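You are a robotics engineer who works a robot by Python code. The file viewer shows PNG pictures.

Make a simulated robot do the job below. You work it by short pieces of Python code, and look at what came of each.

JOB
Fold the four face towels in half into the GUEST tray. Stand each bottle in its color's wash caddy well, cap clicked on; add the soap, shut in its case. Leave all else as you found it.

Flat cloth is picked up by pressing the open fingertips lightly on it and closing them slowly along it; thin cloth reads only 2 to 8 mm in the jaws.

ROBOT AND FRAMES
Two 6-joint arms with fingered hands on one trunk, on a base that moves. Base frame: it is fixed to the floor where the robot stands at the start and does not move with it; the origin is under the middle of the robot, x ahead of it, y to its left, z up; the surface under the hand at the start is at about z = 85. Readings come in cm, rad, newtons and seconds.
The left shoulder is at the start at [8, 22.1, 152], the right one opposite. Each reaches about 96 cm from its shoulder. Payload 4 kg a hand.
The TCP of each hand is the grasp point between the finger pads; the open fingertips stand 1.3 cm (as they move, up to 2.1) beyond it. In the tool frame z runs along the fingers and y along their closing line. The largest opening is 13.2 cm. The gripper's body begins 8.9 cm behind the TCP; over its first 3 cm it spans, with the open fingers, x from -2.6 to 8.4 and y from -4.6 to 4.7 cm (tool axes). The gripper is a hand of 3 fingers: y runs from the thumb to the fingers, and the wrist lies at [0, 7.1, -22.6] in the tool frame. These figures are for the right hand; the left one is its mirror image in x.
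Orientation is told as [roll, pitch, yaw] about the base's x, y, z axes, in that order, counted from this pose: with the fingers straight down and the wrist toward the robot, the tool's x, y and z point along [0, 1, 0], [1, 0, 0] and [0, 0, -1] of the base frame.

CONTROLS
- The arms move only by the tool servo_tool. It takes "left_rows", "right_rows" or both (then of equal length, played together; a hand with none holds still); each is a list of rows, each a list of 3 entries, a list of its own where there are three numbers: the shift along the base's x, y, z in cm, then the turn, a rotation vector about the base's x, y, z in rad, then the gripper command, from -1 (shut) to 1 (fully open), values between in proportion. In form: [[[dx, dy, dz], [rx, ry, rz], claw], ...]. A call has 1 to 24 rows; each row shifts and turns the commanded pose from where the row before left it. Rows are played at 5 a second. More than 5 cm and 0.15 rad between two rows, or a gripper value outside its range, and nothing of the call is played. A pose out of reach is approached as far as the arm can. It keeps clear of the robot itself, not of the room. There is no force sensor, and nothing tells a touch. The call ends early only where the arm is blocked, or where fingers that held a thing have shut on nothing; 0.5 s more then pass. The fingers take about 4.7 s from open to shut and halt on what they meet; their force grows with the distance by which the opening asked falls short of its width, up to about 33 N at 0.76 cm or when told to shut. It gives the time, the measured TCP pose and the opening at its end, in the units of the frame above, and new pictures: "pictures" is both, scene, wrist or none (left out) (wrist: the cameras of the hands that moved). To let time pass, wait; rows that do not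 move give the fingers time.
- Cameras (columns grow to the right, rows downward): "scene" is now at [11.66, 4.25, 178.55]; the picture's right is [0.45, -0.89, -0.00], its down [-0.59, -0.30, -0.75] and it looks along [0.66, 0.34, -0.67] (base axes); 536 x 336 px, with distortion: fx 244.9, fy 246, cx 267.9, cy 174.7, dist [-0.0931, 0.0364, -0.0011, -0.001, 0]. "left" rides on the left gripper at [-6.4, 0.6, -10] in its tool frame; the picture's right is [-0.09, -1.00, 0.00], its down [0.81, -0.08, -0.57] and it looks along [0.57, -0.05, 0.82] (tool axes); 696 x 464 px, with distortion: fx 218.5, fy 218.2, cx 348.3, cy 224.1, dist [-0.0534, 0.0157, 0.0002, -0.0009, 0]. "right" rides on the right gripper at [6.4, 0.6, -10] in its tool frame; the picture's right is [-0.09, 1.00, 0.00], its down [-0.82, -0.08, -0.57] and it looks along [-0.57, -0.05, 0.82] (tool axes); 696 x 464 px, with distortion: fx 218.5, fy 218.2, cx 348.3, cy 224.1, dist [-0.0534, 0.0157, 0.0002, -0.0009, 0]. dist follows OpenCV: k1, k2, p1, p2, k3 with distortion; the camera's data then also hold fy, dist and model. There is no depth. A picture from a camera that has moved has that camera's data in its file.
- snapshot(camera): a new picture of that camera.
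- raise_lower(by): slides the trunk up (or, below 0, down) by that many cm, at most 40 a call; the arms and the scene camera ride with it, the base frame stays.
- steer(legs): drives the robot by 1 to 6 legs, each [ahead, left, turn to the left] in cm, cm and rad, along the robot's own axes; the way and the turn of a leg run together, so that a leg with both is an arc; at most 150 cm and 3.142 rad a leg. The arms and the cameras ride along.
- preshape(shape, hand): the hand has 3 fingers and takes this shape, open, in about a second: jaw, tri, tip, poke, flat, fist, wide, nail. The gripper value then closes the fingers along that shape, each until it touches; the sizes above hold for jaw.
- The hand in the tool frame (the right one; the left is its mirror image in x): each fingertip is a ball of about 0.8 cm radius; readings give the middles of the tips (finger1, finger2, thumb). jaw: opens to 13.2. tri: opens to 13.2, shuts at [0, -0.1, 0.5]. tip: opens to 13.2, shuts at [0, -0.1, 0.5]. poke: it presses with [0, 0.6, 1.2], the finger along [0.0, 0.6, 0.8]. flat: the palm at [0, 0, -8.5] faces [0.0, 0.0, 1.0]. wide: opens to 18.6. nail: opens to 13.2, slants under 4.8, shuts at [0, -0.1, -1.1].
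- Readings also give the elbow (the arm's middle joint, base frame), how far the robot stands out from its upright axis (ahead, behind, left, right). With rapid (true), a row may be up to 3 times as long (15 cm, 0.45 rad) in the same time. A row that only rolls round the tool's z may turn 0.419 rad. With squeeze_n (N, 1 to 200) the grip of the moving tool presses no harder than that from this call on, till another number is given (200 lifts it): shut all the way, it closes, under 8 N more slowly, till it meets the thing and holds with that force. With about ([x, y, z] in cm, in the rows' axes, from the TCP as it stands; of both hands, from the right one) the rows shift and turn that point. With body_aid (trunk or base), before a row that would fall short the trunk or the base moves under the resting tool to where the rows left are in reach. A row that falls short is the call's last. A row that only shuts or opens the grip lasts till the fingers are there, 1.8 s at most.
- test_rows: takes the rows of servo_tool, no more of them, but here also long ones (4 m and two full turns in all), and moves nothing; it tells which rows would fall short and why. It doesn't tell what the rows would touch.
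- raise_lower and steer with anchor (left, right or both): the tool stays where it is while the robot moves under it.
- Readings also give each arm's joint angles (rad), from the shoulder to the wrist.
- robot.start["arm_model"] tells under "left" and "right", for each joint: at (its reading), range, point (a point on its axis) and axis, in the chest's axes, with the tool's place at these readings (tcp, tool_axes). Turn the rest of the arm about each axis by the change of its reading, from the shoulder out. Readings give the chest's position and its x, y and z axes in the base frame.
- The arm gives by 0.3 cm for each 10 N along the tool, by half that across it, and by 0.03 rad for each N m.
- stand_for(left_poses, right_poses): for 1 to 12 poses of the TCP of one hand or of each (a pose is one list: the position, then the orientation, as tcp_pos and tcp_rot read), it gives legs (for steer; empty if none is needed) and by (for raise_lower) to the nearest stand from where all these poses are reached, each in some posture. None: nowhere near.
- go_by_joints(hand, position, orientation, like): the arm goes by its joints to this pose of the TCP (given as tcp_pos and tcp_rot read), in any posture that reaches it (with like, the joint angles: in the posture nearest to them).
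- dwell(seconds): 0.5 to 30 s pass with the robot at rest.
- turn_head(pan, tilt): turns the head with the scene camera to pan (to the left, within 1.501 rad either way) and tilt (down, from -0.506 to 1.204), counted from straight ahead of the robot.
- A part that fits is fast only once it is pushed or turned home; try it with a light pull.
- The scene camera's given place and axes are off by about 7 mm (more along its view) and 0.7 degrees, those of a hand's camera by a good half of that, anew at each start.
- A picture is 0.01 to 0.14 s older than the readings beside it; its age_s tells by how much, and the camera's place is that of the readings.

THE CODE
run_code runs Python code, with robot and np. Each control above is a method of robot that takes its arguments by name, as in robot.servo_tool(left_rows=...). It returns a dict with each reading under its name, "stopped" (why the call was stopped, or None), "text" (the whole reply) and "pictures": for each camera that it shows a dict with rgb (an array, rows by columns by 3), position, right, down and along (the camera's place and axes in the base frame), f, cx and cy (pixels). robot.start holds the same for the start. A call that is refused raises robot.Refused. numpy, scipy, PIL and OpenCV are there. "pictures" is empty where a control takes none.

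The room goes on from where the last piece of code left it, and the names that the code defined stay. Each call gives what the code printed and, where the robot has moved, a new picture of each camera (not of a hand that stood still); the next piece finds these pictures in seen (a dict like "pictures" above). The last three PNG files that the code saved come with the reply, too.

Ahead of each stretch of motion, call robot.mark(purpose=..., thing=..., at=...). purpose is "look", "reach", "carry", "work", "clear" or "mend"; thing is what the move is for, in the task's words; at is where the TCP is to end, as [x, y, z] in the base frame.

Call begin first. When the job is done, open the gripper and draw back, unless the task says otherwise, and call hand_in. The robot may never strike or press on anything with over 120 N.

Request:
begin()

```text
The code runs in /workdir/runs/start0.
t: 0.0
left_tcp_pos: [72.79, 22.12, 98.88]
left_tcp_rot: [-0.003, -0.497, 0.002]
left_gripper_width: 13.19
left_shape: jaw
left_fingertips: [[-1.25, 7.35, 0.54], [1.18, 7.35, 0.45], [-0.03, -7.42, 0.41]]
left_joint angles: [0.0, 0.641, 0.0, 0.986, 0.002, -1.824, 0.0]
left_elbow: [33.5, 22.1, 124.2]
right_tcp_pos: [56.45, 9.92, 98.19]
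right_tcp_rot: [-0.002, 0.0, 0.0]
right_gripper_width: 13.19
right_shape: jaw
right_fingertips: [[1.14, 7.41, 0.51], [-1.19, 7.38, 0.52], [-0.04, -7.61, 0.47]]
right_joint angles: [-0.525, 0.838, 0.0, 0.586, 0.365, -2.021, 0.583]
right_elbow: [34.3, -6.8, 129.8]
trunk travel left (down, up): [-77.3, 6.7]
robot x, y, heading: [-0.3, -0.29, -0.003]
stands out: [81.0, 29.0, 29.0, 32.0]
chest position: [0.54, 0.14, 152.03]
chest axes: [[1.0, 0.0, -0.0036], [0.0, 1.0, -0.0009], [0.0036, 0.0009, 1.0]]
head pan, tilt: [0.471, 0.726]
at 0 s; pictures: scene, right, left
```

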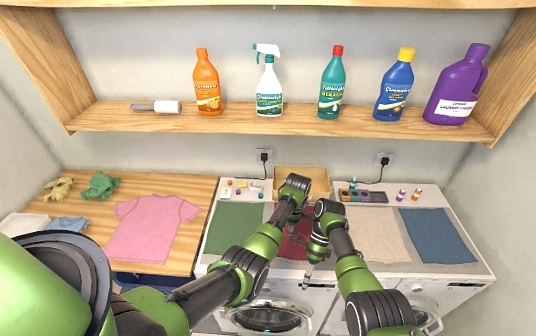

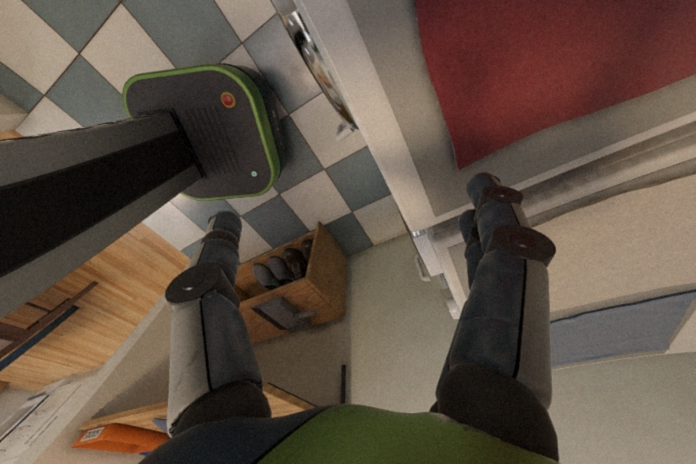

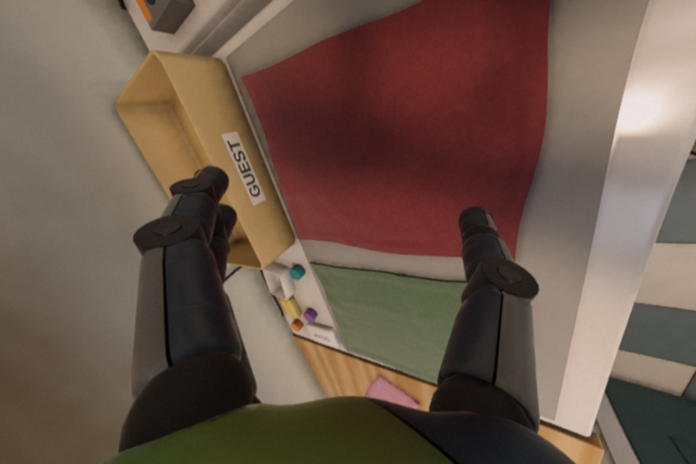

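```python
import cv2, json
from PIL import Image
S=robot.start
print(S.keys())
print(S['text'])
for k,v in S['pictures'].items():
    print(k,{a:b for a,b in v.items() if a!='rgb'})
print(S['arm_model'])
def save(img,name,scale=1,crop=None):
    a=img
    if crop: a=a[crop[1]:crop[3],crop[0]:crop[2]]
    if scale!=1: a=cv2.resize(a,None,fx=scale,fy=scale,interpolation=cv2.INTER_CUBIC)
    Image.fromarray(a).save(name)
save(S['pictures']['scene']['rgb'],'s0.png',3)
save(S['pictures']['scene']['rgb'],'s0c.png',5,(190,140,510,300))
```

```text
dict_keys(['stopped', 'text', 't', 'left_tcp_pos', 'left_tcp_rot', 'left_gripper_width', 'left_shape', 'left_fingertips', 'left_joint angles', 'left_elbow', 'right_tcp_pos', 'right_tcp_rot', 'right_gripper_width', 'right_shape', 'right_fingertips', 'right_joint angles', 'right_elbow', 'trunk travel left (down, up)', 'robot x, y, heading', 'stands out', 'chest position', 'chest axes', 'head pan, tilt', 'pictures', 'arm_model'])
t: 0.0
left_tcp_pos: [72.79, 22.12, 98.88]
left_tcp_rot: [-0.003, -0.497, 0.002]
left_gripper_width: 13.19
left_shape: jaw
left_fingertips: [[-1.25, 7.35, 0.54], [1.18, 7.35, 0.45], [-0.03, -7.42, 0.41]]
left_joint angles: [0.0, 0.641, 0.0, 0.986, 0.002, -1.824, 0.0]
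left_elbow: [33.5, 22.1, 124.2]
right_tcp_pos: [56.45, 9.92, 98.19]
right_tcp_rot: [-0.002, 0.0, 0.0]
right_gripper_width: 13.19
right_shape: jaw
right_fingertips: [[1.14, 7.41, 0.51], [-1.19, 7.38, 0.52], [-0.04, -7.61, 0.47]]
right_joint angles: [-0.525, 0.838, 0.0, 0.586, 0.365, -2.021, 0.583]
right_elbow: [34.3, -6.8, 129.8]
trunk travel left (down, up): [-77.3, 6.7]
robot x, y, heading: [-0.3, -0.29, -0.003]
stands out: [81.0, 29.0, 29.0, 32.0]
chest position: [0.54, 0.14, 152.03]
chest axes: [[1.0, 0.0, -0.0036], [0.0, 1.0, -0.0009], [0.0036, 0.0009, 1.0]]
head pan, tilt: [0.471, 0.726]
scene {'position': array([ 11.66,   4.25, 178.55]), 'right': array([ 4.542e-01, -8.909e-01, -8.000e-04]), 'down': array([-0.5941, -0.3022, -0.7454]), 'along': array([ 0.6639,  0.339 , -0.6666]), 'f': 244.9, 'cx': 267.9, 'cy': 174.7, 'fy': 246.0, 'dist': array([-0.0931,  0.0364, -0.0011, -0.001 ,  0.    ]), 'model': 'radial', 'age_s': 0.047}
right {'position': array([ 56.93,  16.24, 107.98]), 'right': array([ 0.9956, -0.0936, -0.002 ]), 'down': array([-0.0753, -0.8132,  0.577 ]), 'along': array([-0.0556, -0.5743, -0.8167]), 'f': 218.5, 'cx': 348.3, 'cy': 224.1, 'fy': 218.2, 'dist': array([-0.0534,  0.0157,  0.0002, -0.0009,  0.    ]), 'model': 'radial', 'age_s': 0.025}
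left {'position': array([ 68.58,  15.79, 107.89]), 'right': array([-0.8756, -0.0934, -0.4739]), 'down': array([-0.3394,  0.817 ,  0.4661]), 'along': array([ 0.3436,  0.569 , -0.7471]), 'f': 218.5, 'cx': 348.3, 'cy': 224.1, 'fy': 218.2, 'dist': array([-0.0534,  0.0157,  0.0002, -0.0009,  0.    ]), 'model': 'radial', 'age_s': 0.038}
{'left': {'at': [0.0, 0.64036, 0.0, 0.98611, 0.00209, -1.82352, -0.00052], 'range': [[-1.8675, 1.8675], [-1.15192, 2.16421], [0.0, 0.0], [0.03491, 2.56563], [-2.86234, 2.86234], [-2.00713, 2.00713], [-3.00197, 3.00197]], 'point': [[7.42, 21.93, 10.42], [7.46, 21.94, 0.06], [14.21, 21.95, -8.94], [33.01, 21.97, -27.65], [44.16, 21.97, -30.79], [67.37, 21.97, -29.41], [66.03, 21.96, -36.28]], 'axis': [[-0.0036, -0.0009, 1.0], [0.0, -1.0, -0.0009], [0.0, 0.0, 0.0], [0.0, -1.0, -0.0009], [-0.9982, 0.0001, -0.0592], [-0.0001, -1.0, 0.0012], [0.1923, 0.0011, 0.9813]], 'slides': [False, False, False, False, False, False, False], 'tcp': [72.09, 21.94, -52.58], 'tool_axes': [[0.0006, 1.0, -0.0013], [0.8753, 0.0001, 0.4835], [0.4835, -0.0014, -0.8753]]}, 'right': {'at': [-0.52482, 0.83776, 0.0, 0.58556, 0.36477, -2.02161, 0.58311], 'range': [[-1.8675, 1.8675], [-1.15192, 2.16421], [0.0, 0.0], [0.03491, 2.56563], [-2.86234, 2.86234], [-2.00713, 2.00713], [-3.00197, 3.00197]], 'point': [[7.42, -22.23, 10.38], [7.46, -22.22, 0.02], [14.72, -18.03, -7.48], [33.85, -6.97, -22.14], [42.76, -1.82, -27.47], [62.68, 9.71, -30.8], [58.21, 9.72, -36.19]], 'axis': [[0.0036, 0.0009, -1.0], [0.5011, -0.8654, 0.001], [0.0, 0.0, 0.0], [0.5011, -0.8654, 0.001], [0.8565, 0.4958, -0.1434], [0.424, -0.8344, -0.3521], [-0.638, 0.0007, -0.7701]], 'slides': [False, False, False, False, False, False, False], 'tcp': [55.75, 9.73, -53.41], 'tool_axes': [[0.0, 1.0, 0.001], [1.0, 0.0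, 0.0063], [0.0063, 0.001, -1.0]]}}
at 0 s; pictures: s0.png, s0c.png
```

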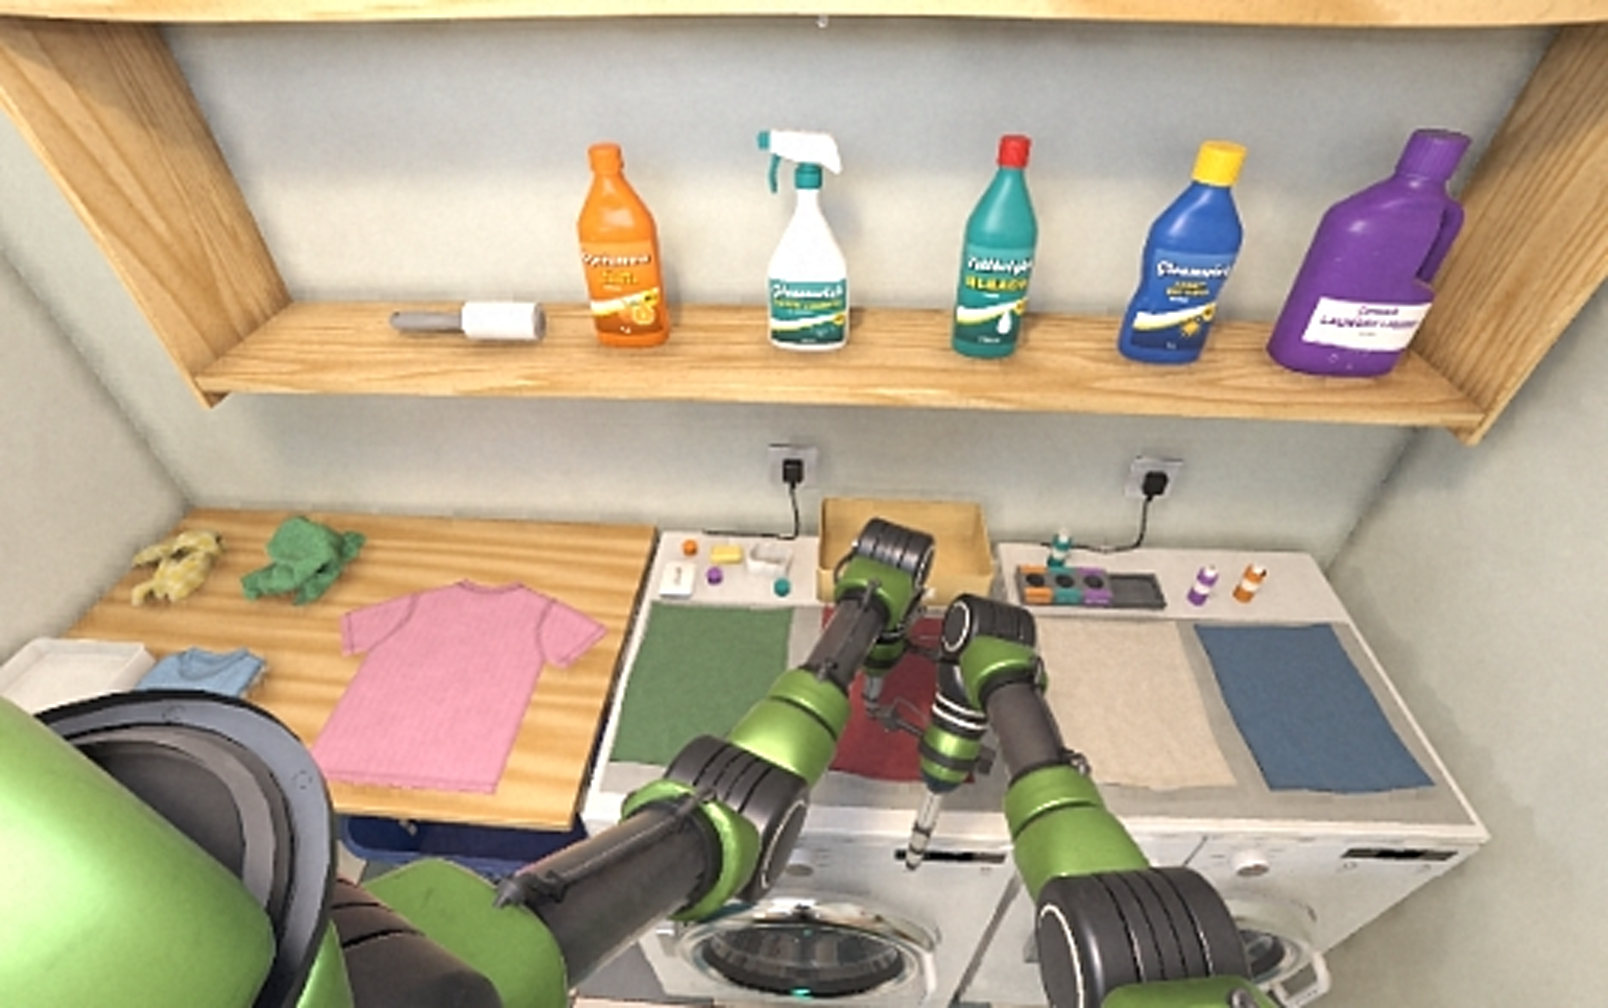

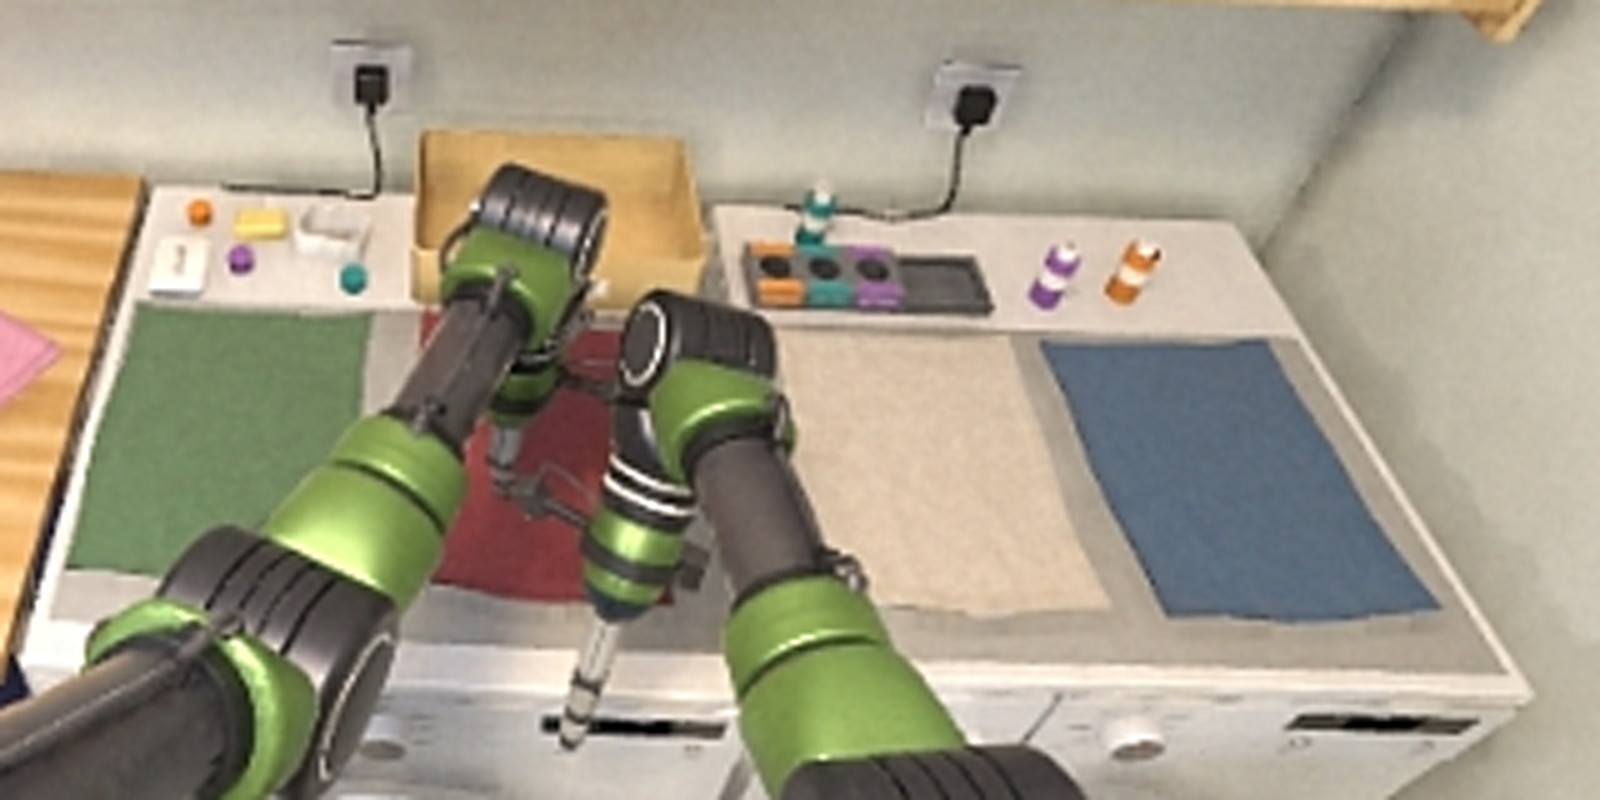

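```python
from scipy.spatial.transform import Rotation as Rot
def Kd(p):
    return np.array([[p['f'],0,p['cx']],[0,p.get('fy',p['f']),p['cy']],[0,0,1.]]), np.array(p.get('dist',np.zeros(5)),float)
def Rc(p):
    R=np.array([p['right'],p['down'],p['along']],float)
    u,s,vt=np.linalg.svd(R); return u@vt
def ray(p,uv):
    K,d=Kd(p)
    n=cv2.undistortPointsIter(np.array(uv,float).reshape(-1,1,2),K,d,None,None,(3,100,1e-9)).reshape(-1,2)
    v=np.c_[n,np.ones(len(n))]@Rc(p)
    return v/np.linalg.norm(v,axis=1,keepdims=True)
def onz(p,uv,z):
    v=ray(p,uv); o=np.array(p['position'],float)
    t=(z-o[2])/v[:,2]
    return o+v*t[:,None]
def proj(p,P):
    P=np.array(P,float).reshape(-1,3)
    c=(P-np.array(p['position']))@Rc(p).T
    x=c[:,0]/c[:,2]; y=c[:,1]/c[:,2]
    K,d=Kd(p); r2=x*x+y*y
    k=1+d[0]*r2+d[1]*r2*r2+d[4]*r2**3
    xd=x*k+2*d[2]*x*y+d[3]*(r2+2*x*x); yd=y*k+d[2]*(r2+2*y*y)+2*d[3]*x*y
    uv=np.c_[K[0,0]*xd+K[0,2],K[1,1]*yd+K[1,2]]
    uv[(c[:,2]<=0.1)|(r2>6)]=-1e4
    return uv
def tri(obs):
    A=np.zeros((3,3));b=np.zeros(3)
    for p,uv in obs:
        v=ray(p,[uv])[0];M=np.eye(3)-np.outer(v,v);A+=M;b+=M@np.array(p['position'])
    X=np.linalg.solve(A,b)
    return X,[np.round(proj(p,X)[0]-uv,1) for p,uv in obs]
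np.set_printoptions(precision=2,suppress=True,linewidth=160)
P0=S['pictures']
sc=P0['scene']
def c5(u,v): return (190+(u+.5)/5-.5,140+(v+.5)/5-.5)
pts={'frontR':c5(1530,692),'frontL':c5(20,645),'backR':c5(1232,222),'backL':c5(155,187),
'gTL':c5(137,305),'gTR':c5(372,313),'gBL':c5(67,567),'bTL':c5(1042,342),'bTR':c5(1270,340),'bBL':c5(1168,615),'bBR':c5(1442,607),'beTR':c5(1008,337),'beBR':c5(1110,607),'rBR':c5(672,603),'rTL':c5(421,312)}
for k,v in pts.items(): print(k,onz(sc,[v],85)[0])
print(onz(P0['right'],[(457,170)],85), onz(P0['left'],[(242,77),(302,240),(313,263)],85))
```

```text
frontR [ 90.81 -59.33  85.  ]
frontL [40.14 52.82 85.  ]
backR [141.2  -37.41  85.  ]
backL [90.88 74.92 85.  ]
gTL [75.19 66.13 85.  ]
gTR [85.27 44.09 85.  ]
gBL [47.69 53.82 85.  ]
bTL [112.27 -18.81  85.  ]
bTR [123.33 -40.88  85.  ]
bBL [ 85.12 -31.9   85.  ]
bBR [ 96.33 -53.79  85.  ]
beTR [111.39 -15.5   85.  ]
beBR [ 83.75 -27.26  85.  ]
rBR [67.93  6.7  85.  ]
rTL [87.65 39.69 85.  ]
[[68.08  6.3  85.  ]] [[96.53 17.1  85.  ]
 [87.45 40.03 85.  ]
 [85.14 44.26 85.  ]]
at 0 s; pictures: none, as the robot has not moved
```

```python
TH=0.424
def Rz(t): return np.array([[np.cos(t),-np.sin(t),0],[np.sin(t),np.cos(t),0],[0,0,1.]])
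RW=Rz(TH)
def W(P): return np.array(P,float)@RW      # base->work (a ahead, b left, z)
def B(P): return np.array(P,float)@RW.T
def ortho(p,a0,a1,b0,b1,z,ppc=12,grid=5,name=None):
    aa=np.arange(a1,a0,-1/ppc); bb=np.arange(b1,b0,-1/ppc)
    Bb,Aa=np.meshgrid(bb,aa)
    uv=proj(p,B(np.c_[Aa.ravel(),Bb.ravel(),np.full(Aa.size,z)])).astype(np.float32)
    im=cv2.remap(p['rgb'],uv[:,0].reshape(Aa.shape),uv[:,1].reshape(Aa.shape),cv2.INTER_CUBIC)
    if grid:
        ov=im.copy()
        for a in np.arange(np.ceil(a0/grid)*grid,a1,grid):
            r=int(round((a1-a)*ppc)); cv2.line(ov,(0,r),(im.shape[1],r),(0,255,255),1)
        for b in np.arange(np.ceil(b0/grid)*grid,b1,grid):
            c=int(round((b1-b)*ppc)); cv2.line(ov,(c,0),(c,im.shape[0]),(0,255,255),1)
        im=cv2.addWeighted(ov,0.3,im,0.7,0)
        for a in np.arange(np.ceil(a0/grid)*grid,a1,grid):
            r=int(round((a1-a)*ppc)); cv2.putText(im,'%g'%a,(2,r-2),0,0.45,(255,0,0),1,cv2.LINE_AA)
        for b in np.arange(np.ceil(b0/grid)*grid,b1,grid):
            c=int(round((b1-b)*ppc)); cv2.putText(im,'%g'%b,(c+2,12),0,0.45,(255,0,0),1,cv2.LINE_AA)
    if name: Image.fromarray(im).save(name)
    return im
ortho(sc,52,125,-100,40,85,12,5,'o1.png')
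ortho(P0['left'],52,125,-35,40,85,14,5,'o2.png')
save(P0['left']['rgb'],'l0c.png',6,(200,200,400,360))
print(W(S['left_tcp_pos']),W(S['right_tcp_pos']),W(sc['position']))
```

```text
[75.44 -9.79 98.88] [ 55.53 -14.18  98.19] [ 12.38  -0.92 178.55]
at 0 s; pictures: o1.png, o2.png, l0c.png
```

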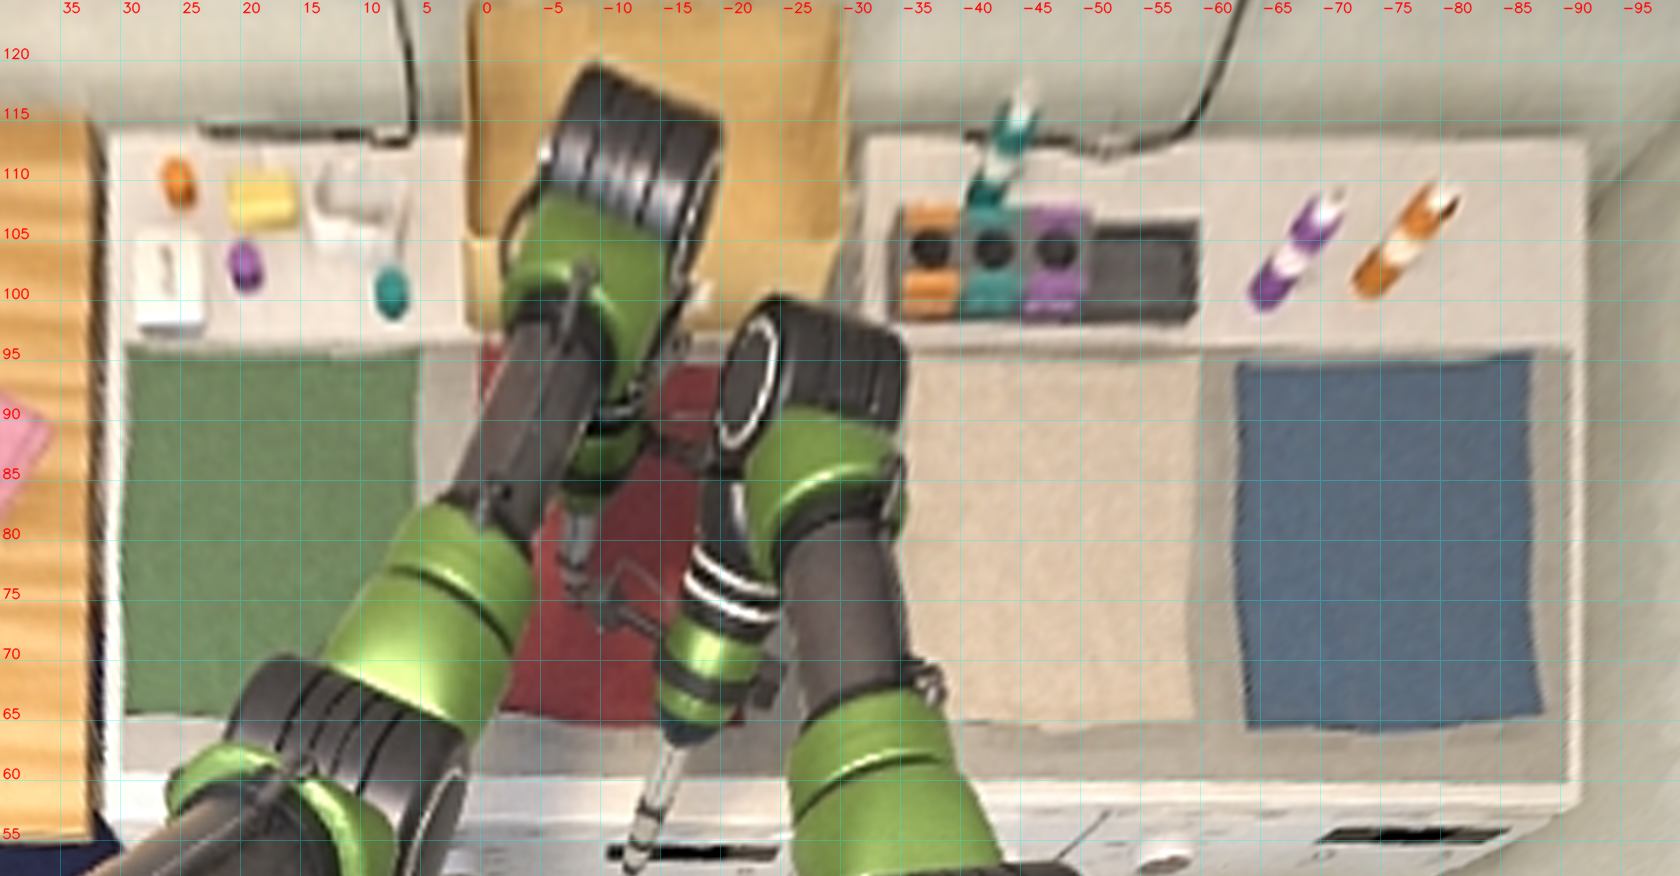

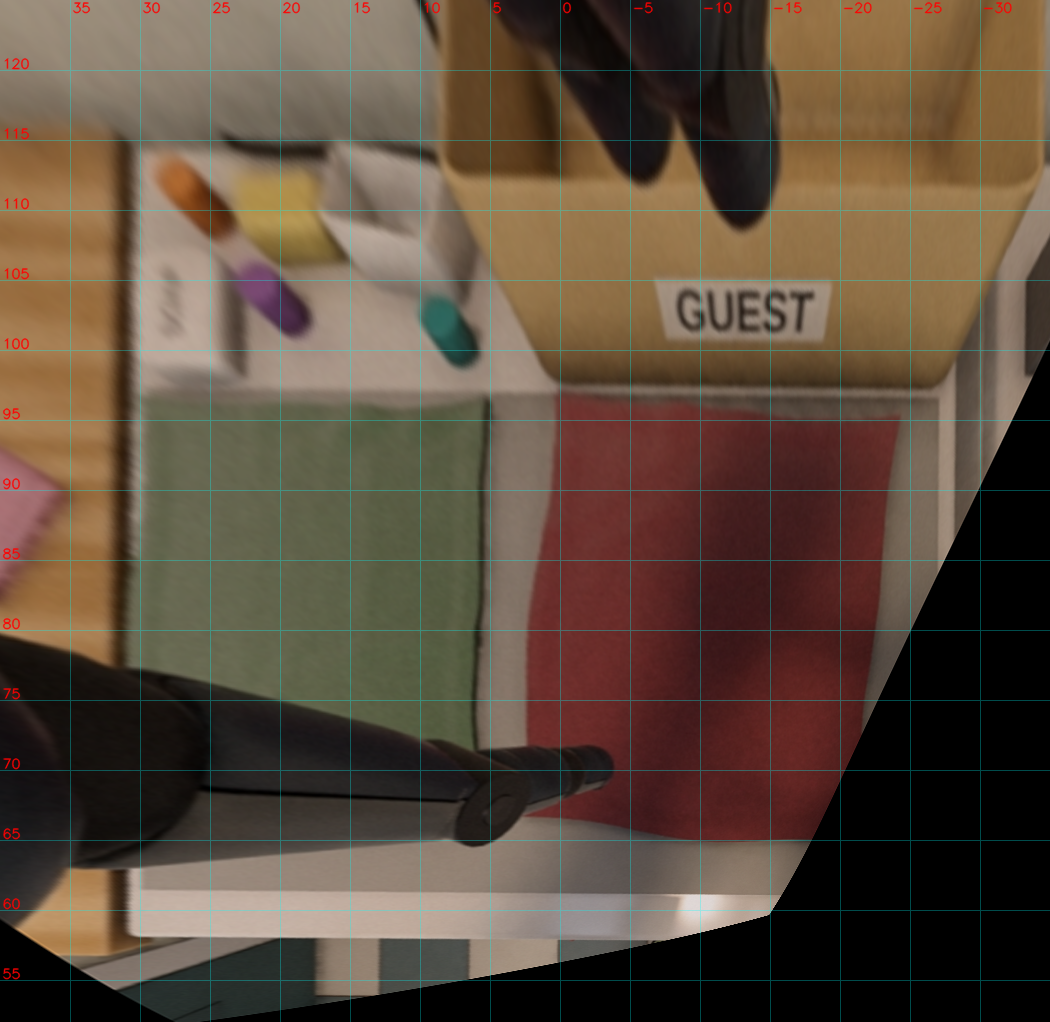

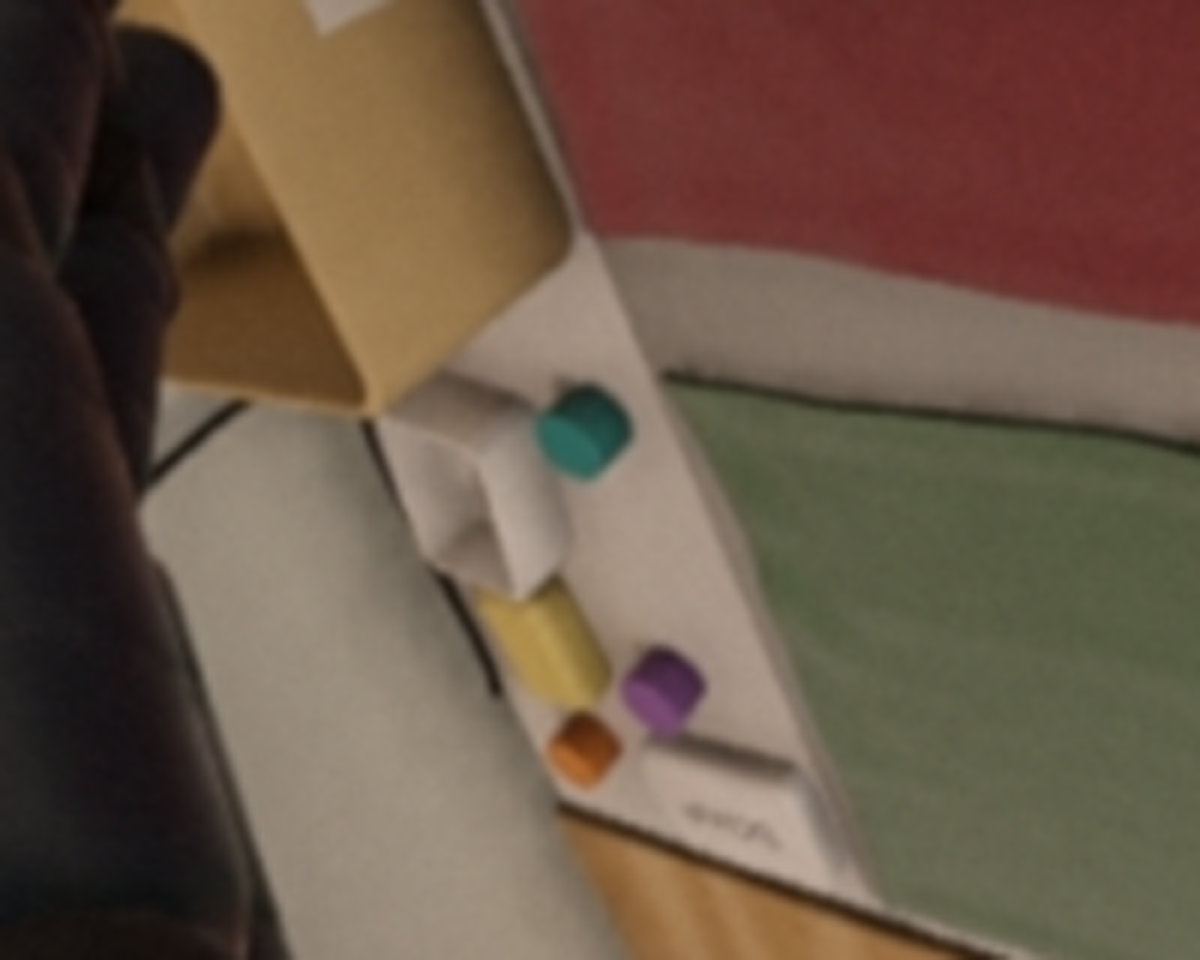

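```python
def ona(p,uv,a):
    v=W(ray(p,uv)); o=W(p['position']); return o+v*((a-o[0])/v[:,0])[:,None]
def c3(u,v): return ((u+.5)/3-.5,(v+.5)/3-.5)
for aw in (116,119,122):
    bk=ona(sc,[c3(290,302),c3(900,312),c3(1450,335)],aw)
    print(aw,'shelf back',bk.round(1).tolist(),'front',W(onz(sc,[c3(195,378),c3(900,392),c3(1485,412)],bk[1,2])).round(1).tolist())
    print('  corner R',ona(sc,[c3(1345,545),c3(1410,440)],aw).round(1).tolist(),'plugs',ona(sc,[c3(793,470),c3(1153,483)],aw-2).round(1).tolist())
L0=P0['left'];R0=P0['right']
# tray corners: left cam vs scene
print('tray FL top',[ (W(x),e) for x,e in [tri([(L0,(262,268.5)),(sc,c5(413,249))])]])
print('tray FR top',[ (W(x),e) for x,e in [tri([(L0,(153,51)),(sc,c5(706,262))])]])
print('tray BR top',[ (W(x),e) for x,e in [tri([(L0,(116,104)),(sc,c5(686,139))])]])
for z in (15,20,25,30): print(z,onz(R0,[(280,165),(255,80),(125,95),(230,198),(200,66)],z).round(1).tolist())
save(L0['rgb'],'a.png',4,(90,0,390,300))
save(R0['rgb'],'b.png',3,(100,0,500,330))
```

```text
116 shelf back [[116.0, 86.5, 130.0], [116.0, -10.3, 129.2], [116.0, -95.7, 128.9]] front [[93.8, 87.3, 129.2], [93.2, -9.2, 129.2], [93.4, -85.9, 129.2]]
  corner R [[116.0, -100.8, 84.9], [116.0, -100.1, 109.5]] plugs [[114.0, 6.0, 100.3], [114.0, -57.2, 99.9]]
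119 shelf back [[119.0, 89.0, 128.5], [119.0, -10.6, 127.8], [119.0, -98.4, 127.5]] front [[96.1, 89.9, 127.8], [95.5, -9.4, 127.8], [95.8, -88.4, 127.8]]
  corner R [[119.0, -103.7, 82.2], [119.0, -103.0, 107.5]] plugs [[117.0, 6.2, 98.0], [117.0, -58.8, 97.6]]
122 shelf back [[122.0, 91.5, 127.1], [122.0, -10.9, 126.4], [122.0, -101.2, 126.0]] front [[98.5, 92.4, 126.4], [97.9, -9.6, 126.4], [98.1, -90.8, 126.4]]
  corner R [[122.0, -106.5, 79.4], [122.0, -105.8, 105.5]] plugs [[120.0, 6.4, 95.7], [120.0, -60.5, 95.3]]
tray FL top [(array([97.8 ,  0.95, 92.68]), [array([1.4, 0.2]), array([ 0.2, -0.3])])]
tray FR top [(array([ 97.27, -27.48,  92.73]), [array([-0.1, -4. ]), array([-0.6, -0.4])])]
tray BR top [(array([116.84, -28.33,  91.83]), [array([-0.6, -1.3]), array([-0.3, -0.1])])]
15 [[23.6, -14.6, 15.0], [23.0, 17.7, 15.0], [-28.1, 18.5, 15.0], [-5.3, -28.3, 15.0], [4.8, 24.0, 15.0]]
20 [[25.4, -12.9, 20.0], [24.8, 17.6, 20.0], [-23.5, 18.4, 20.0], [-2.0, -25.9, 20.0], [7.6, 23.6, 20.0]]
25 [[27.2, -11.3, 25.0], [26.6, 17.6, 25.0], [-18.9, 18.3, 25.0], [1.4, -23.5, 25.0], [10.4, 23.2, 25.0]]
30 [[29.0, -9.6, 30.0], [28.5, 17.5, 30.0], [-14.4, 18.1, 30.0], [4.7, -21.1, 30.0], [13.2, 22.8, 30.0]]
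at 0 s; pictures: a.png, b.png
```

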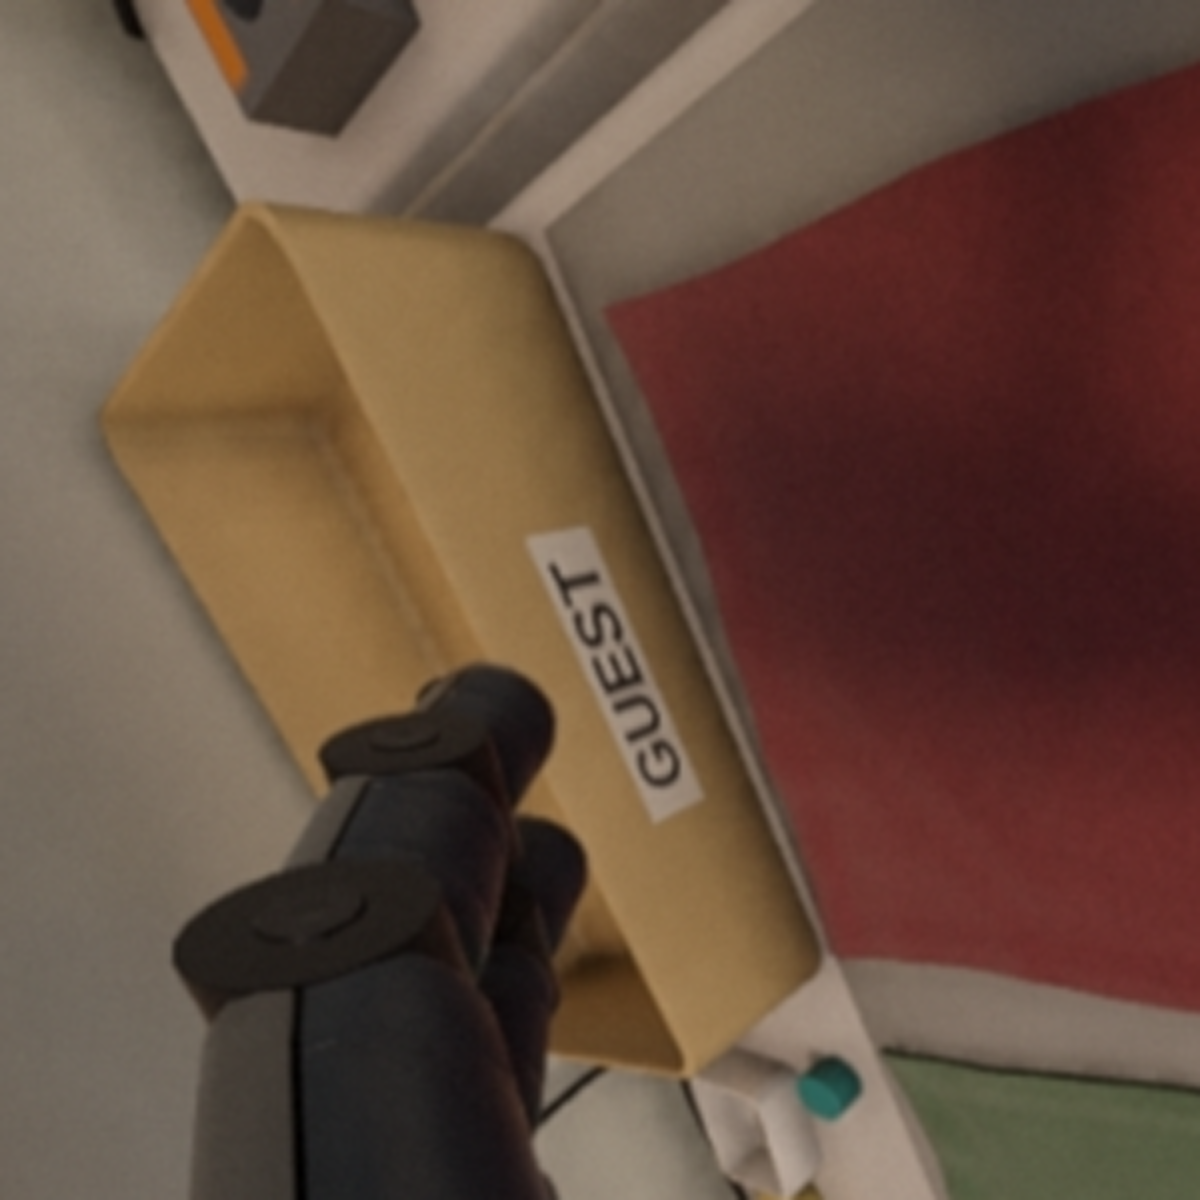

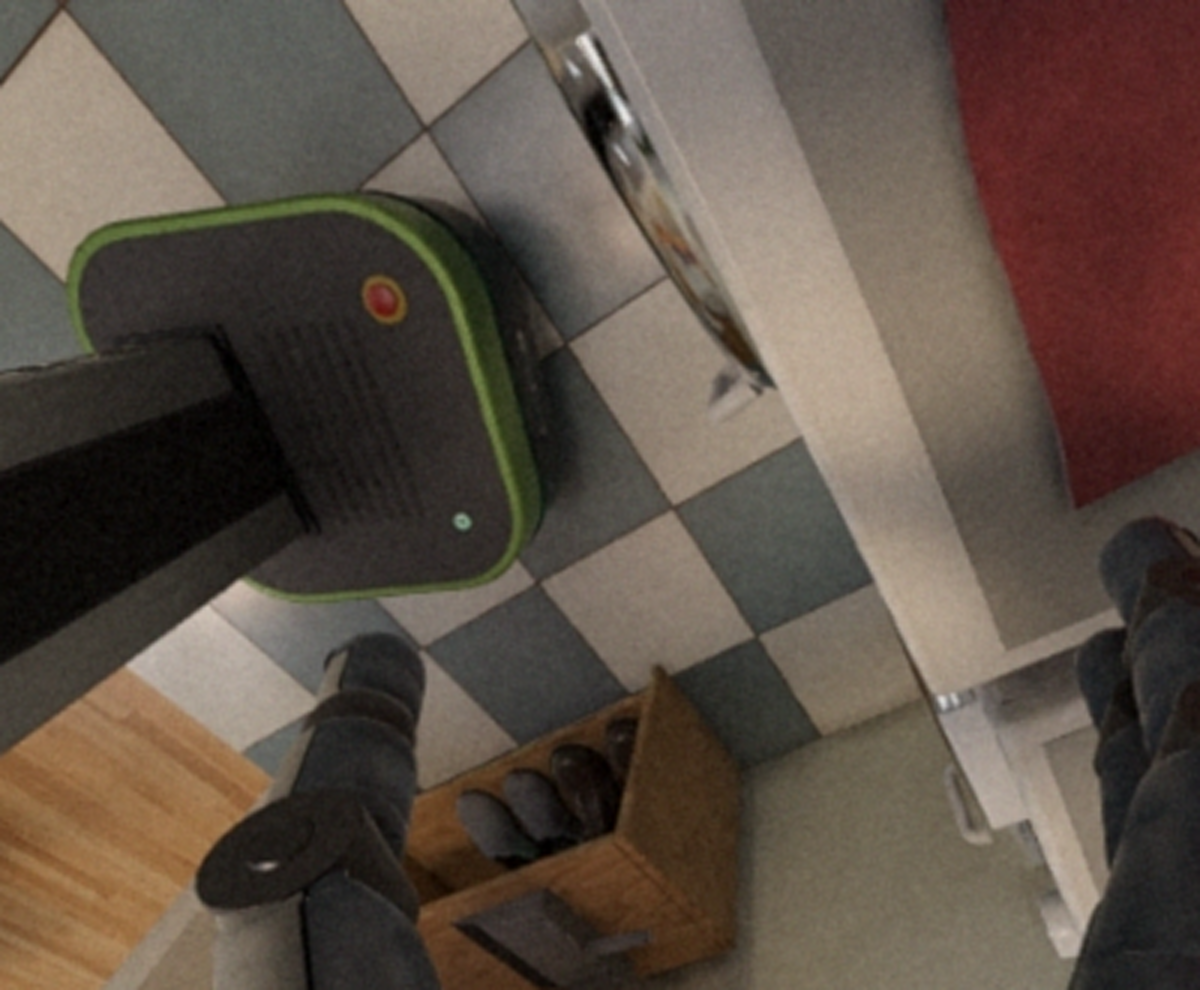

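```python
print('rack floor',W(onz(R0,[(320,222.7),(347,256),(420,230),(240,262)],0)).round(1).tolist())
print('front edge',W(onz(R0,[(275,2),(345,124),(411,231)],85)).round(1).tolist(),'floor',W(onz(R0,[(275,2),(345,124),(411,231)],0)).round(1).tolist())
for z in (45,55): print('door',W(onz(R0,[(305,60),(337,139)],z)).round(1).tolist())
AM=S['arm_model']
R_0=np.array([[0,1,0],[1,0,0],[0,0,-1.]]).T
def rpy2R(r): return Rot.from_euler('xyz',r).as_matrix()@R_0
def R2rpy(R): return Rot.from_matrix(R@R_0.T).as_euler('xyz')
IDX=[0,1,3,4,5,6]
def rod(ax,t):
    K=np.array([[0,-ax[2],ax[1]],[ax[2],0,-ax[0]],[-ax[1],ax[0],0]]); return np.eye(3)+np.sin(t)*K+(1-np.cos(t))*K@K
MD={}
for h in AM:
    m=AM[h]; ax=np.array(m['axis'])[IDX]; ax/=np.linalg.norm(ax,axis=1,keepdims=True)
    T=np.array(m['tool_axes']).T; u,s,vt=np.linalg.svd(T)
    MD[h]=dict(at=np.array(m['at'])[IDX],rng=np.array(m['range'])[IDX],pt=np.array(m['point'])[IDX],ax=ax,tcp=np.array(m['tcp']),T=u@vt)
def fk(h,q):
    m=MD[h];R=np.eye(3);t=np.zeros(3);pts=[];axs=[]
    for i in range(6):
        p=R@m['pt'][i]+t;a=R@m['ax'][i];pts.append(p);axs.append(a)
        Ri=rod(a,q[i]-m['at'][i]);R=Ri@R;t=Ri@(t-p)+p
    return R@m['tcp']+t,R@m['T'],np.array(pts),np.array(axs)
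def ik(h,p,R,q0,lim=True,it=60):
    m=MD[h];q=np.array(q0,float)
    for k in range(it):
        P,Rr,pts,axs=fk(h,q)
        e=np.r_[p-P,20*Rot.from_matrix(R@Rr.T).as_rotvec()]
        if np.linalg.norm(e)<0.01:break
        J=np.r_[np.cross(axs,P-pts).T,20*axs.T]
        dq=J.T@np.linalg.solve(J@J.T+0.5*np.eye(6),e)
        dq*=min(1,0.4/np.abs(dq).max());q+=dq
        if lim:q=np.clip(q,m['rng'][:,0],m['rng'][:,1])
    return q,np.linalg.norm(e)
# tool orientation in the counter's axes: yaw, then lean of the fingers forward (th) and to the left (ph)
def TR(yaw,th=0,ph=0): return rod([1,0,0],np.radians(ph))@rod([0,1,0],-np.radians(th))@Rz(np.radians(yaw))@R_0
def ikW(h,p,R,st,q0,lim=True):
    # st=(a,b,heading rel. to counter,chest z)
    Rb=Rz(st[2]); c=np.array([st[0],st[1],st[3]])+Rb@np.array([0.84,0.3,0])
    q,e=ik(h,Rb.T@(np.array(p,float)-c),Rb.T@R,q0,lim)
    pts=fk(h,q)[2]@Rb.T+c
    return q,e,pts
print(fk('left',MD['left']['at'])[0]+S['chest position'])
for h,sg in (('left',1),('right',-1)):
  for db in (-30,-15,-8,0,8,15,30):
    for nm,p,th in (('pinch',(80.5,sg*9.5+db,86.5),0),('over',(98,sg*9.5+db,109),30),('back',(115,sg*9.5+db,101),45),('end',(102,sg*9.5+db,88),0)):
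        q,e,pts=ikW(h,p,TR(180,th),(25.5,0,0,132),[0,0.6,1,0,-0.8,3.0],lim=False)
        print(h,db,nm,q,round(e,1),'elb',pts[2].round(0),'wr',pts[4].round(0))
  break
```

```text
rack floor [[6.3, -65.5, 0.0], [6.8, -97.3, 0.0], [57.1, -100.7, -0.0], [-61.5, -65.6, 0.0]]
front edge [[56.0, -1.8, 85.0], [56.2, -12.1, 85.0], [57.2, -27.8, 85.0]] floor [[46.4, 23.6, 0.0], [47.3, -24.9, 0.0], [51.9, -98.6, 0.0]]
door [[51.0, -1.2, 45.0], [48.1, -20.4, 45.0]]
door [[52.2, -2.3, 55.0], [49.8, -18.5, 55.0]]
[72.63 22.08 99.45]
left -30 pinch [-0.82  0.6   1.25 -0.5  -1.36  3.95] 0.0 elb [ 50.   4. 103.] wr [ 73. -20. 109.]
left -30 over [-0.74  0.89  1.18 -0.78 -1.12  3.86] 0.0 elb [ 57.   1. 112.] wr [ 81. -20. 125.]
left -30 back [-0.61  1.03  0.56 -1.42 -0.49  4.59] 4.2 elb [ 62.   3. 116.] wr [ 90. -17. 113.]
left -30 end [-0.61  1.3  -0.03 -0.48 -0.72  3.99] 5.8 elb [ 64.   1. 126.] wr [ 90. -17. 112.]
left -15 pinch [-0.61  0.33  1.68 -0.38 -1.42  3.7 ] 0.0 elb [47. 13. 98.] wr [ 73.  -5. 109.]
left -15 over [-0.54  0.67  1.63 -0.54 -1.19  3.57] 0.0 elb [ 56.   9. 105.] wr [ 81.  -5. 125.]
left -15 back [-0.43  0.91  0.77 -1.15 -0.47  4.29] 0.0 elb [ 63.   9. 112.] wr [ 94.  -5. 112.]
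left -15 end [-0.43  0.95  0.64 -0.33 -0.97  3.67] 0.0 elb [ 64.   9. 114.] wr [ 95.  -5. 111.]
left -8 pinch [-0.48  0.24  1.81 -0.3  -1.42  3.57] 0.0 elb [45. 16. 97.] wr [ 73.   2. 109.]
left -8 over [-0.42  0.6   1.76 -0.42 -1.2   3.45] 0.0 elb [ 56.  12. 103.] wr [ 81.   2. 125.]
left -8 back [-0.33  0.79  0.98 -0.86 -0.44  3.98] 0.0 elb [ 62.  13. 109.] wr [ 94.   2. 112.]
left -8 end [-0.33  0.82  0.89 -0.24 -1.05  3.52] 0.0 elb [ 62.  13. 109.] wr [ 95.   2. 111.]
left 0 pinch [-0.31  0.16  1.92 -0.2  -1.41  3.42] 0.0 elb [43. 19. 96.] wr [ 73.  10. 109.]
left 0 over [-0.27  0.55  1.86 -0.27 -1.21  3.33] 0.0 elb [ 56.  16. 102.] wr [ 81.  10. 125.]
left 0 back [-0.21  0.72  1.12 -0.54 -0.41  3.66] 0.0 elb [ 61.  17. 106.] wr [ 94.  10. 112.]
left 0 end [-0.21  0.74  1.04 -0.15 -1.1   3.37] 0.0 elb [ 61.  17. 107.] wr [ 95.  10. 111.]
left 8 pinch [-0.12  0.12  1.97 -0.08 -1.4   3.25] 0.0 elb [42. 21. 95.] wr [ 73.  18. 109.]
left 8 over [-0.1   0.52  1.91 -0.1  -1.22  3.21] 0.0 elb [ 56.  20. 101.] wr [ 81.  18. 125.]
left 8 back [-0.08  0.68  1.19 -0.2  -0.4   3.34] 0.0 elb [ 60.  20. 105.] wr [ 94.  18. 112.]
left 8 end [-0.08  0.7   1.11 -0.05 -1.12  3.23] 0.0 elb [ 61.  20. 106.] wr [ 95.  18. 111.]
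left 15 pinch [ 0.06  0.11  1.98  0.04 -1.4   3.09] 0.0 elb [42. 23. 95.] wr [ 73.  25. 109.]
left 15 over [ 0.05  0.51  1.92  0.05 -1.22  3.11] 0.0 elb [ 56.  23. 101.] wr [ 81.  25. 125.]
left 15 back [ 0.04  0.68  1.2   0.1  -0.39  3.05] 0.0 elb [ 60.  23. 105.] wr [ 94.  25. 112.]
left 15 end [ 0.04  0.7   1.12  0.03 -1.12  3.1 ] 0.0 elb [ 61.  23. 106.] wr [ 95.  25. 111.]
left 30 pinch [ 0.41  0.2   1.86  0.26 -1.42  2.78] 0.0 elb [44. 27. 96.] wr [ 73.  40. 109.]
left 30 over [ 0.35  0.57  1.81  0.36 -1.21  2.88] 0.0 elb [ 56.  30. 103.] wr [ 81.  40. 125.]
left 30 back [ 0.28  0.76  1.05  0.72 -0.43  2.44] 0.0 elb [ 61.  30. 107.] wr [ 94.  39. 112.]
left 30 end [ 0.28  0.78  0.97  0.2  -1.08  2.83] 0.0 elb [ 62.  30. 108.] wr [ 95.  40. 111.]
at 0 s; pictures: none, as the robot has not moved
```

```python
Q0={h:np.array(S[h+'_joint angles'])[IDX] for h in ('left','right')}
def chk(st,bc,poses,skew={'left':0,'right':0}):
    for h,sg in (('left',1),('right',-1)):
        q=np.array([-0.4*sg,0.6,1.3,-0.3,-1.1,-2.7 if h=='left' else 2.7])
        for nm,a,z,th in poses:
            q,e,pts=ikW(h,(a,bc+sg*9.3,z),TR(180+skew[h],th),st,q,lim=False)
            print('  ',h,nm,q,round(e,1),'elb',pts[2].round(0),'wr',pts[4].round(0))
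tray=[('over',98,109,30),('back',114.5,100,40),('mid',108,97,22),('end',102.5,91,8)]
pin=[('pinch',80.5,86.5,0),('up',80.5,109,10)]
for sk in (0,10,-10):
    print('tray skew',sk); chk((24.5,5,0,130),-13.2,tray,{'left':0,'right':sk})
print('red');chk((24.5,5,0,130),-11,pin)
print('blue');chk((24.5,-36,0,130),-75,pin)
print('beige');chk((24.5,-9,0,130),-47,pin)
```

```text
tray skew 0
   left over [-0.58  0.76  1.52 -0.58 -1.19 -2.68] 0.0 elb [ 57.  12. 106.] wr [ 81.  -4. 125.]
   left back [-0.47  1.08  0.51 -1.16 -0.5  -1.94] 0.0 elb [ 64.  12. 116.] wr [ 95.  -4. 113.]
   left mid [-0.48  0.99  0.77 -0.59 -0.82 -2.47] 0.0 elb [ 63.  12. 113.] wr [ 93.  -4. 115.]
   left end [-0.48  0.95  0.75 -0.43 -0.97 -2.55] 0.0 elb [ 62.  12. 111.] wr [ 92.  -4. 112.]
   right over [ 0.12  0.58  1.88  0.12 -1.25  3.06] 0.0 elb [ 56. -20. 101.] wr [ 81. -23. 125.]
   right back [ 0.09  0.75  1.15  0.18 -0.51  2.96] 0.0 elb [ 61. -19. 105.] wr [ 95. -23. 113.]
   right mid [ 0.09  0.72  1.27  0.1  -0.92  3.03] 0.0 elb [ 60. -19. 105.] wr [ 93. -23. 115.]
   right end [ 0.09  0.68  1.26  0.08 -1.11  3.04] 0.0 elb [ 59. -19. 103.] wr [ 92. -23. 112.]
tray skew 10
   left over [-0.58  0.76  1.52 -0.58 -1.19 -2.68] 0.0 elb [ 57.  12. 106.] wr [ 81.  -4. 125.]
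   left back [-0.47  1.08  0.51 -1.16 -0.5  -1.94] 0.0 elb [ 64.  12. 116.] wr [ 95.  -4. 113.]
   left mid [-0.48  0.99  0.77 -0.59 -0.82 -2.47] 0.0 elb [ 63.  12. 113.] wr [ 93.  -4. 115.]
   left end [-0.48  0.95  0.75 -0.43 -0.97 -2.55] 0.0 elb [ 62.  12. 111.] wr [ 92.  -4. 112.]
   right over [ 0.14  0.58  1.87  0.26 -1.27  2.88] 0.0 elb [ 56. -20. 101.] wr [ 81. -24. 125.]
   right back [ 0.11  0.76  1.13  0.43 -0.55  2.61] 0.0 elb [ 61. -20. 105.] wr [ 95. -24. 113.]
   right mid [ 0.11  0.73  1.26  0.26 -0.95  2.8 ] 0.0 elb [ 61. -20. 105.] wr [ 93. -24. 115.]
   right end [ 0.11  0.69  1.25  0.22 -1.13  2.84] 0.0 elb [ 59. -20. 104.] wr [ 92. -24. 112.]
tray skew -10
   left over [-0.58  0.76  1.52 -0.58 -1.19 -2.68] 0.0 elb [ 57.  12. 106.] wr [ 81.  -4. 125.]
   left back [-0.47  1.08  0.51 -1.16 -0.5  -1.94] 0.0 elb [ 64.  12. 116.] wr [ 95.  -4. 113.]
   left mid [-0.48  0.99  0.77 -0.59 -0.82 -2.47] 0.0 elb [ 63.  12. 113.] wr [ 93.  -4. 115.]
   left end [-0.48  0.95  0.75 -0.43 -0.97 -2.55] 0.0 elb [ 62.  12. 111.] wr [ 92.  -4. 112.]
   right over [ 0.09  0.58  1.89 -0.03 -1.25  3.25] 0.0 elb [ 56. -19. 101.] wr [ 81. -21. 125.]
   right back [ 0.07  0.75  1.15 -0.09 -0.51  3.34] 0.0 elb [ 61. -19. 105.] wr [ 95. -21. 113.]
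   right mid [ 0.07  0.72  1.27 -0.06 -0.92  3.28] 0.0 elb [ 60. -19. 105.] wr [ 93. -21. 115.]
   right end [ 0.07  0.68  1.26 -0.06 -1.11  3.25] 0.0 elb [ 59. -19. 103.] wr [ 92. -21. 112.]
red
   left pinch [-0.62  0.39  1.66 -0.38 -1.46 -2.59] 0.0 elb [47. 17. 97.] wr [ 73.  -2. 109.]
   left up [-0.67  0.65  1.94 -0.51 -1.81 -2.8 ] 0.0 elb [ 53.  11. 103.] wr [ 70.  -2. 130.]
   right pinch [ 0.08  0.16  1.98  0.05 -1.45  3.07] 0.0 elb [ 43. -18.  94.] wr [ 73. -20. 109.]
   right up [ 0.09  0.51  2.28  0.07 -1.92  3.11] 0.0 elb [ 54. -19.  99.] wr [ 70. -20. 130.]
blue
   left pinch [-0.91  0.89  0.78 -0.56 -1.25 -2.17] 0.0 elb [ 52. -39. 109.] wr [ 73. -66. 109.]
   left up [-0.95  1.    1.19 -0.67 -1.59 -2.42] 0.0 elb [ 52. -41. 113.] wr [ 70. -66. 130.]
   right pinch [ 0.58  0.35  1.71  0.36 -1.46  2.64] 0.0 elb [ 47. -67.  96.] wr [ 73. -84. 109.]
   right up [ 0.62  0.63  2.    0.48 -1.83  2.84] 0.0 elb [ 53. -73. 102.] wr [ 70. -84. 130.]
beige
   left pinch [-0.9   0.85  0.85 -0.55 -1.27 -2.19] 0.0 elb [ 52. -11. 108.] wr [ 73. -38. 109.]
   left up [-0.94  0.98  1.24 -0.67 -1.6  -2.44] 0.0 elb [ 52. -14. 112.] wr [ 70. -38. 130.]
   right pinch [ 0.56  0.34  1.73  0.35 -1.46  2.65] 0.0 elb [ 46. -39.  96.] wr [ 73. -56. 109.]
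   right up [ 0.6   0.62  2.02  0.47 -1.84  2.85] 0.0 elb [ 53. -45. 102.] wr [ 70. -56. 130.]
at 0 s; pictures: none, as the robot has not moved
```

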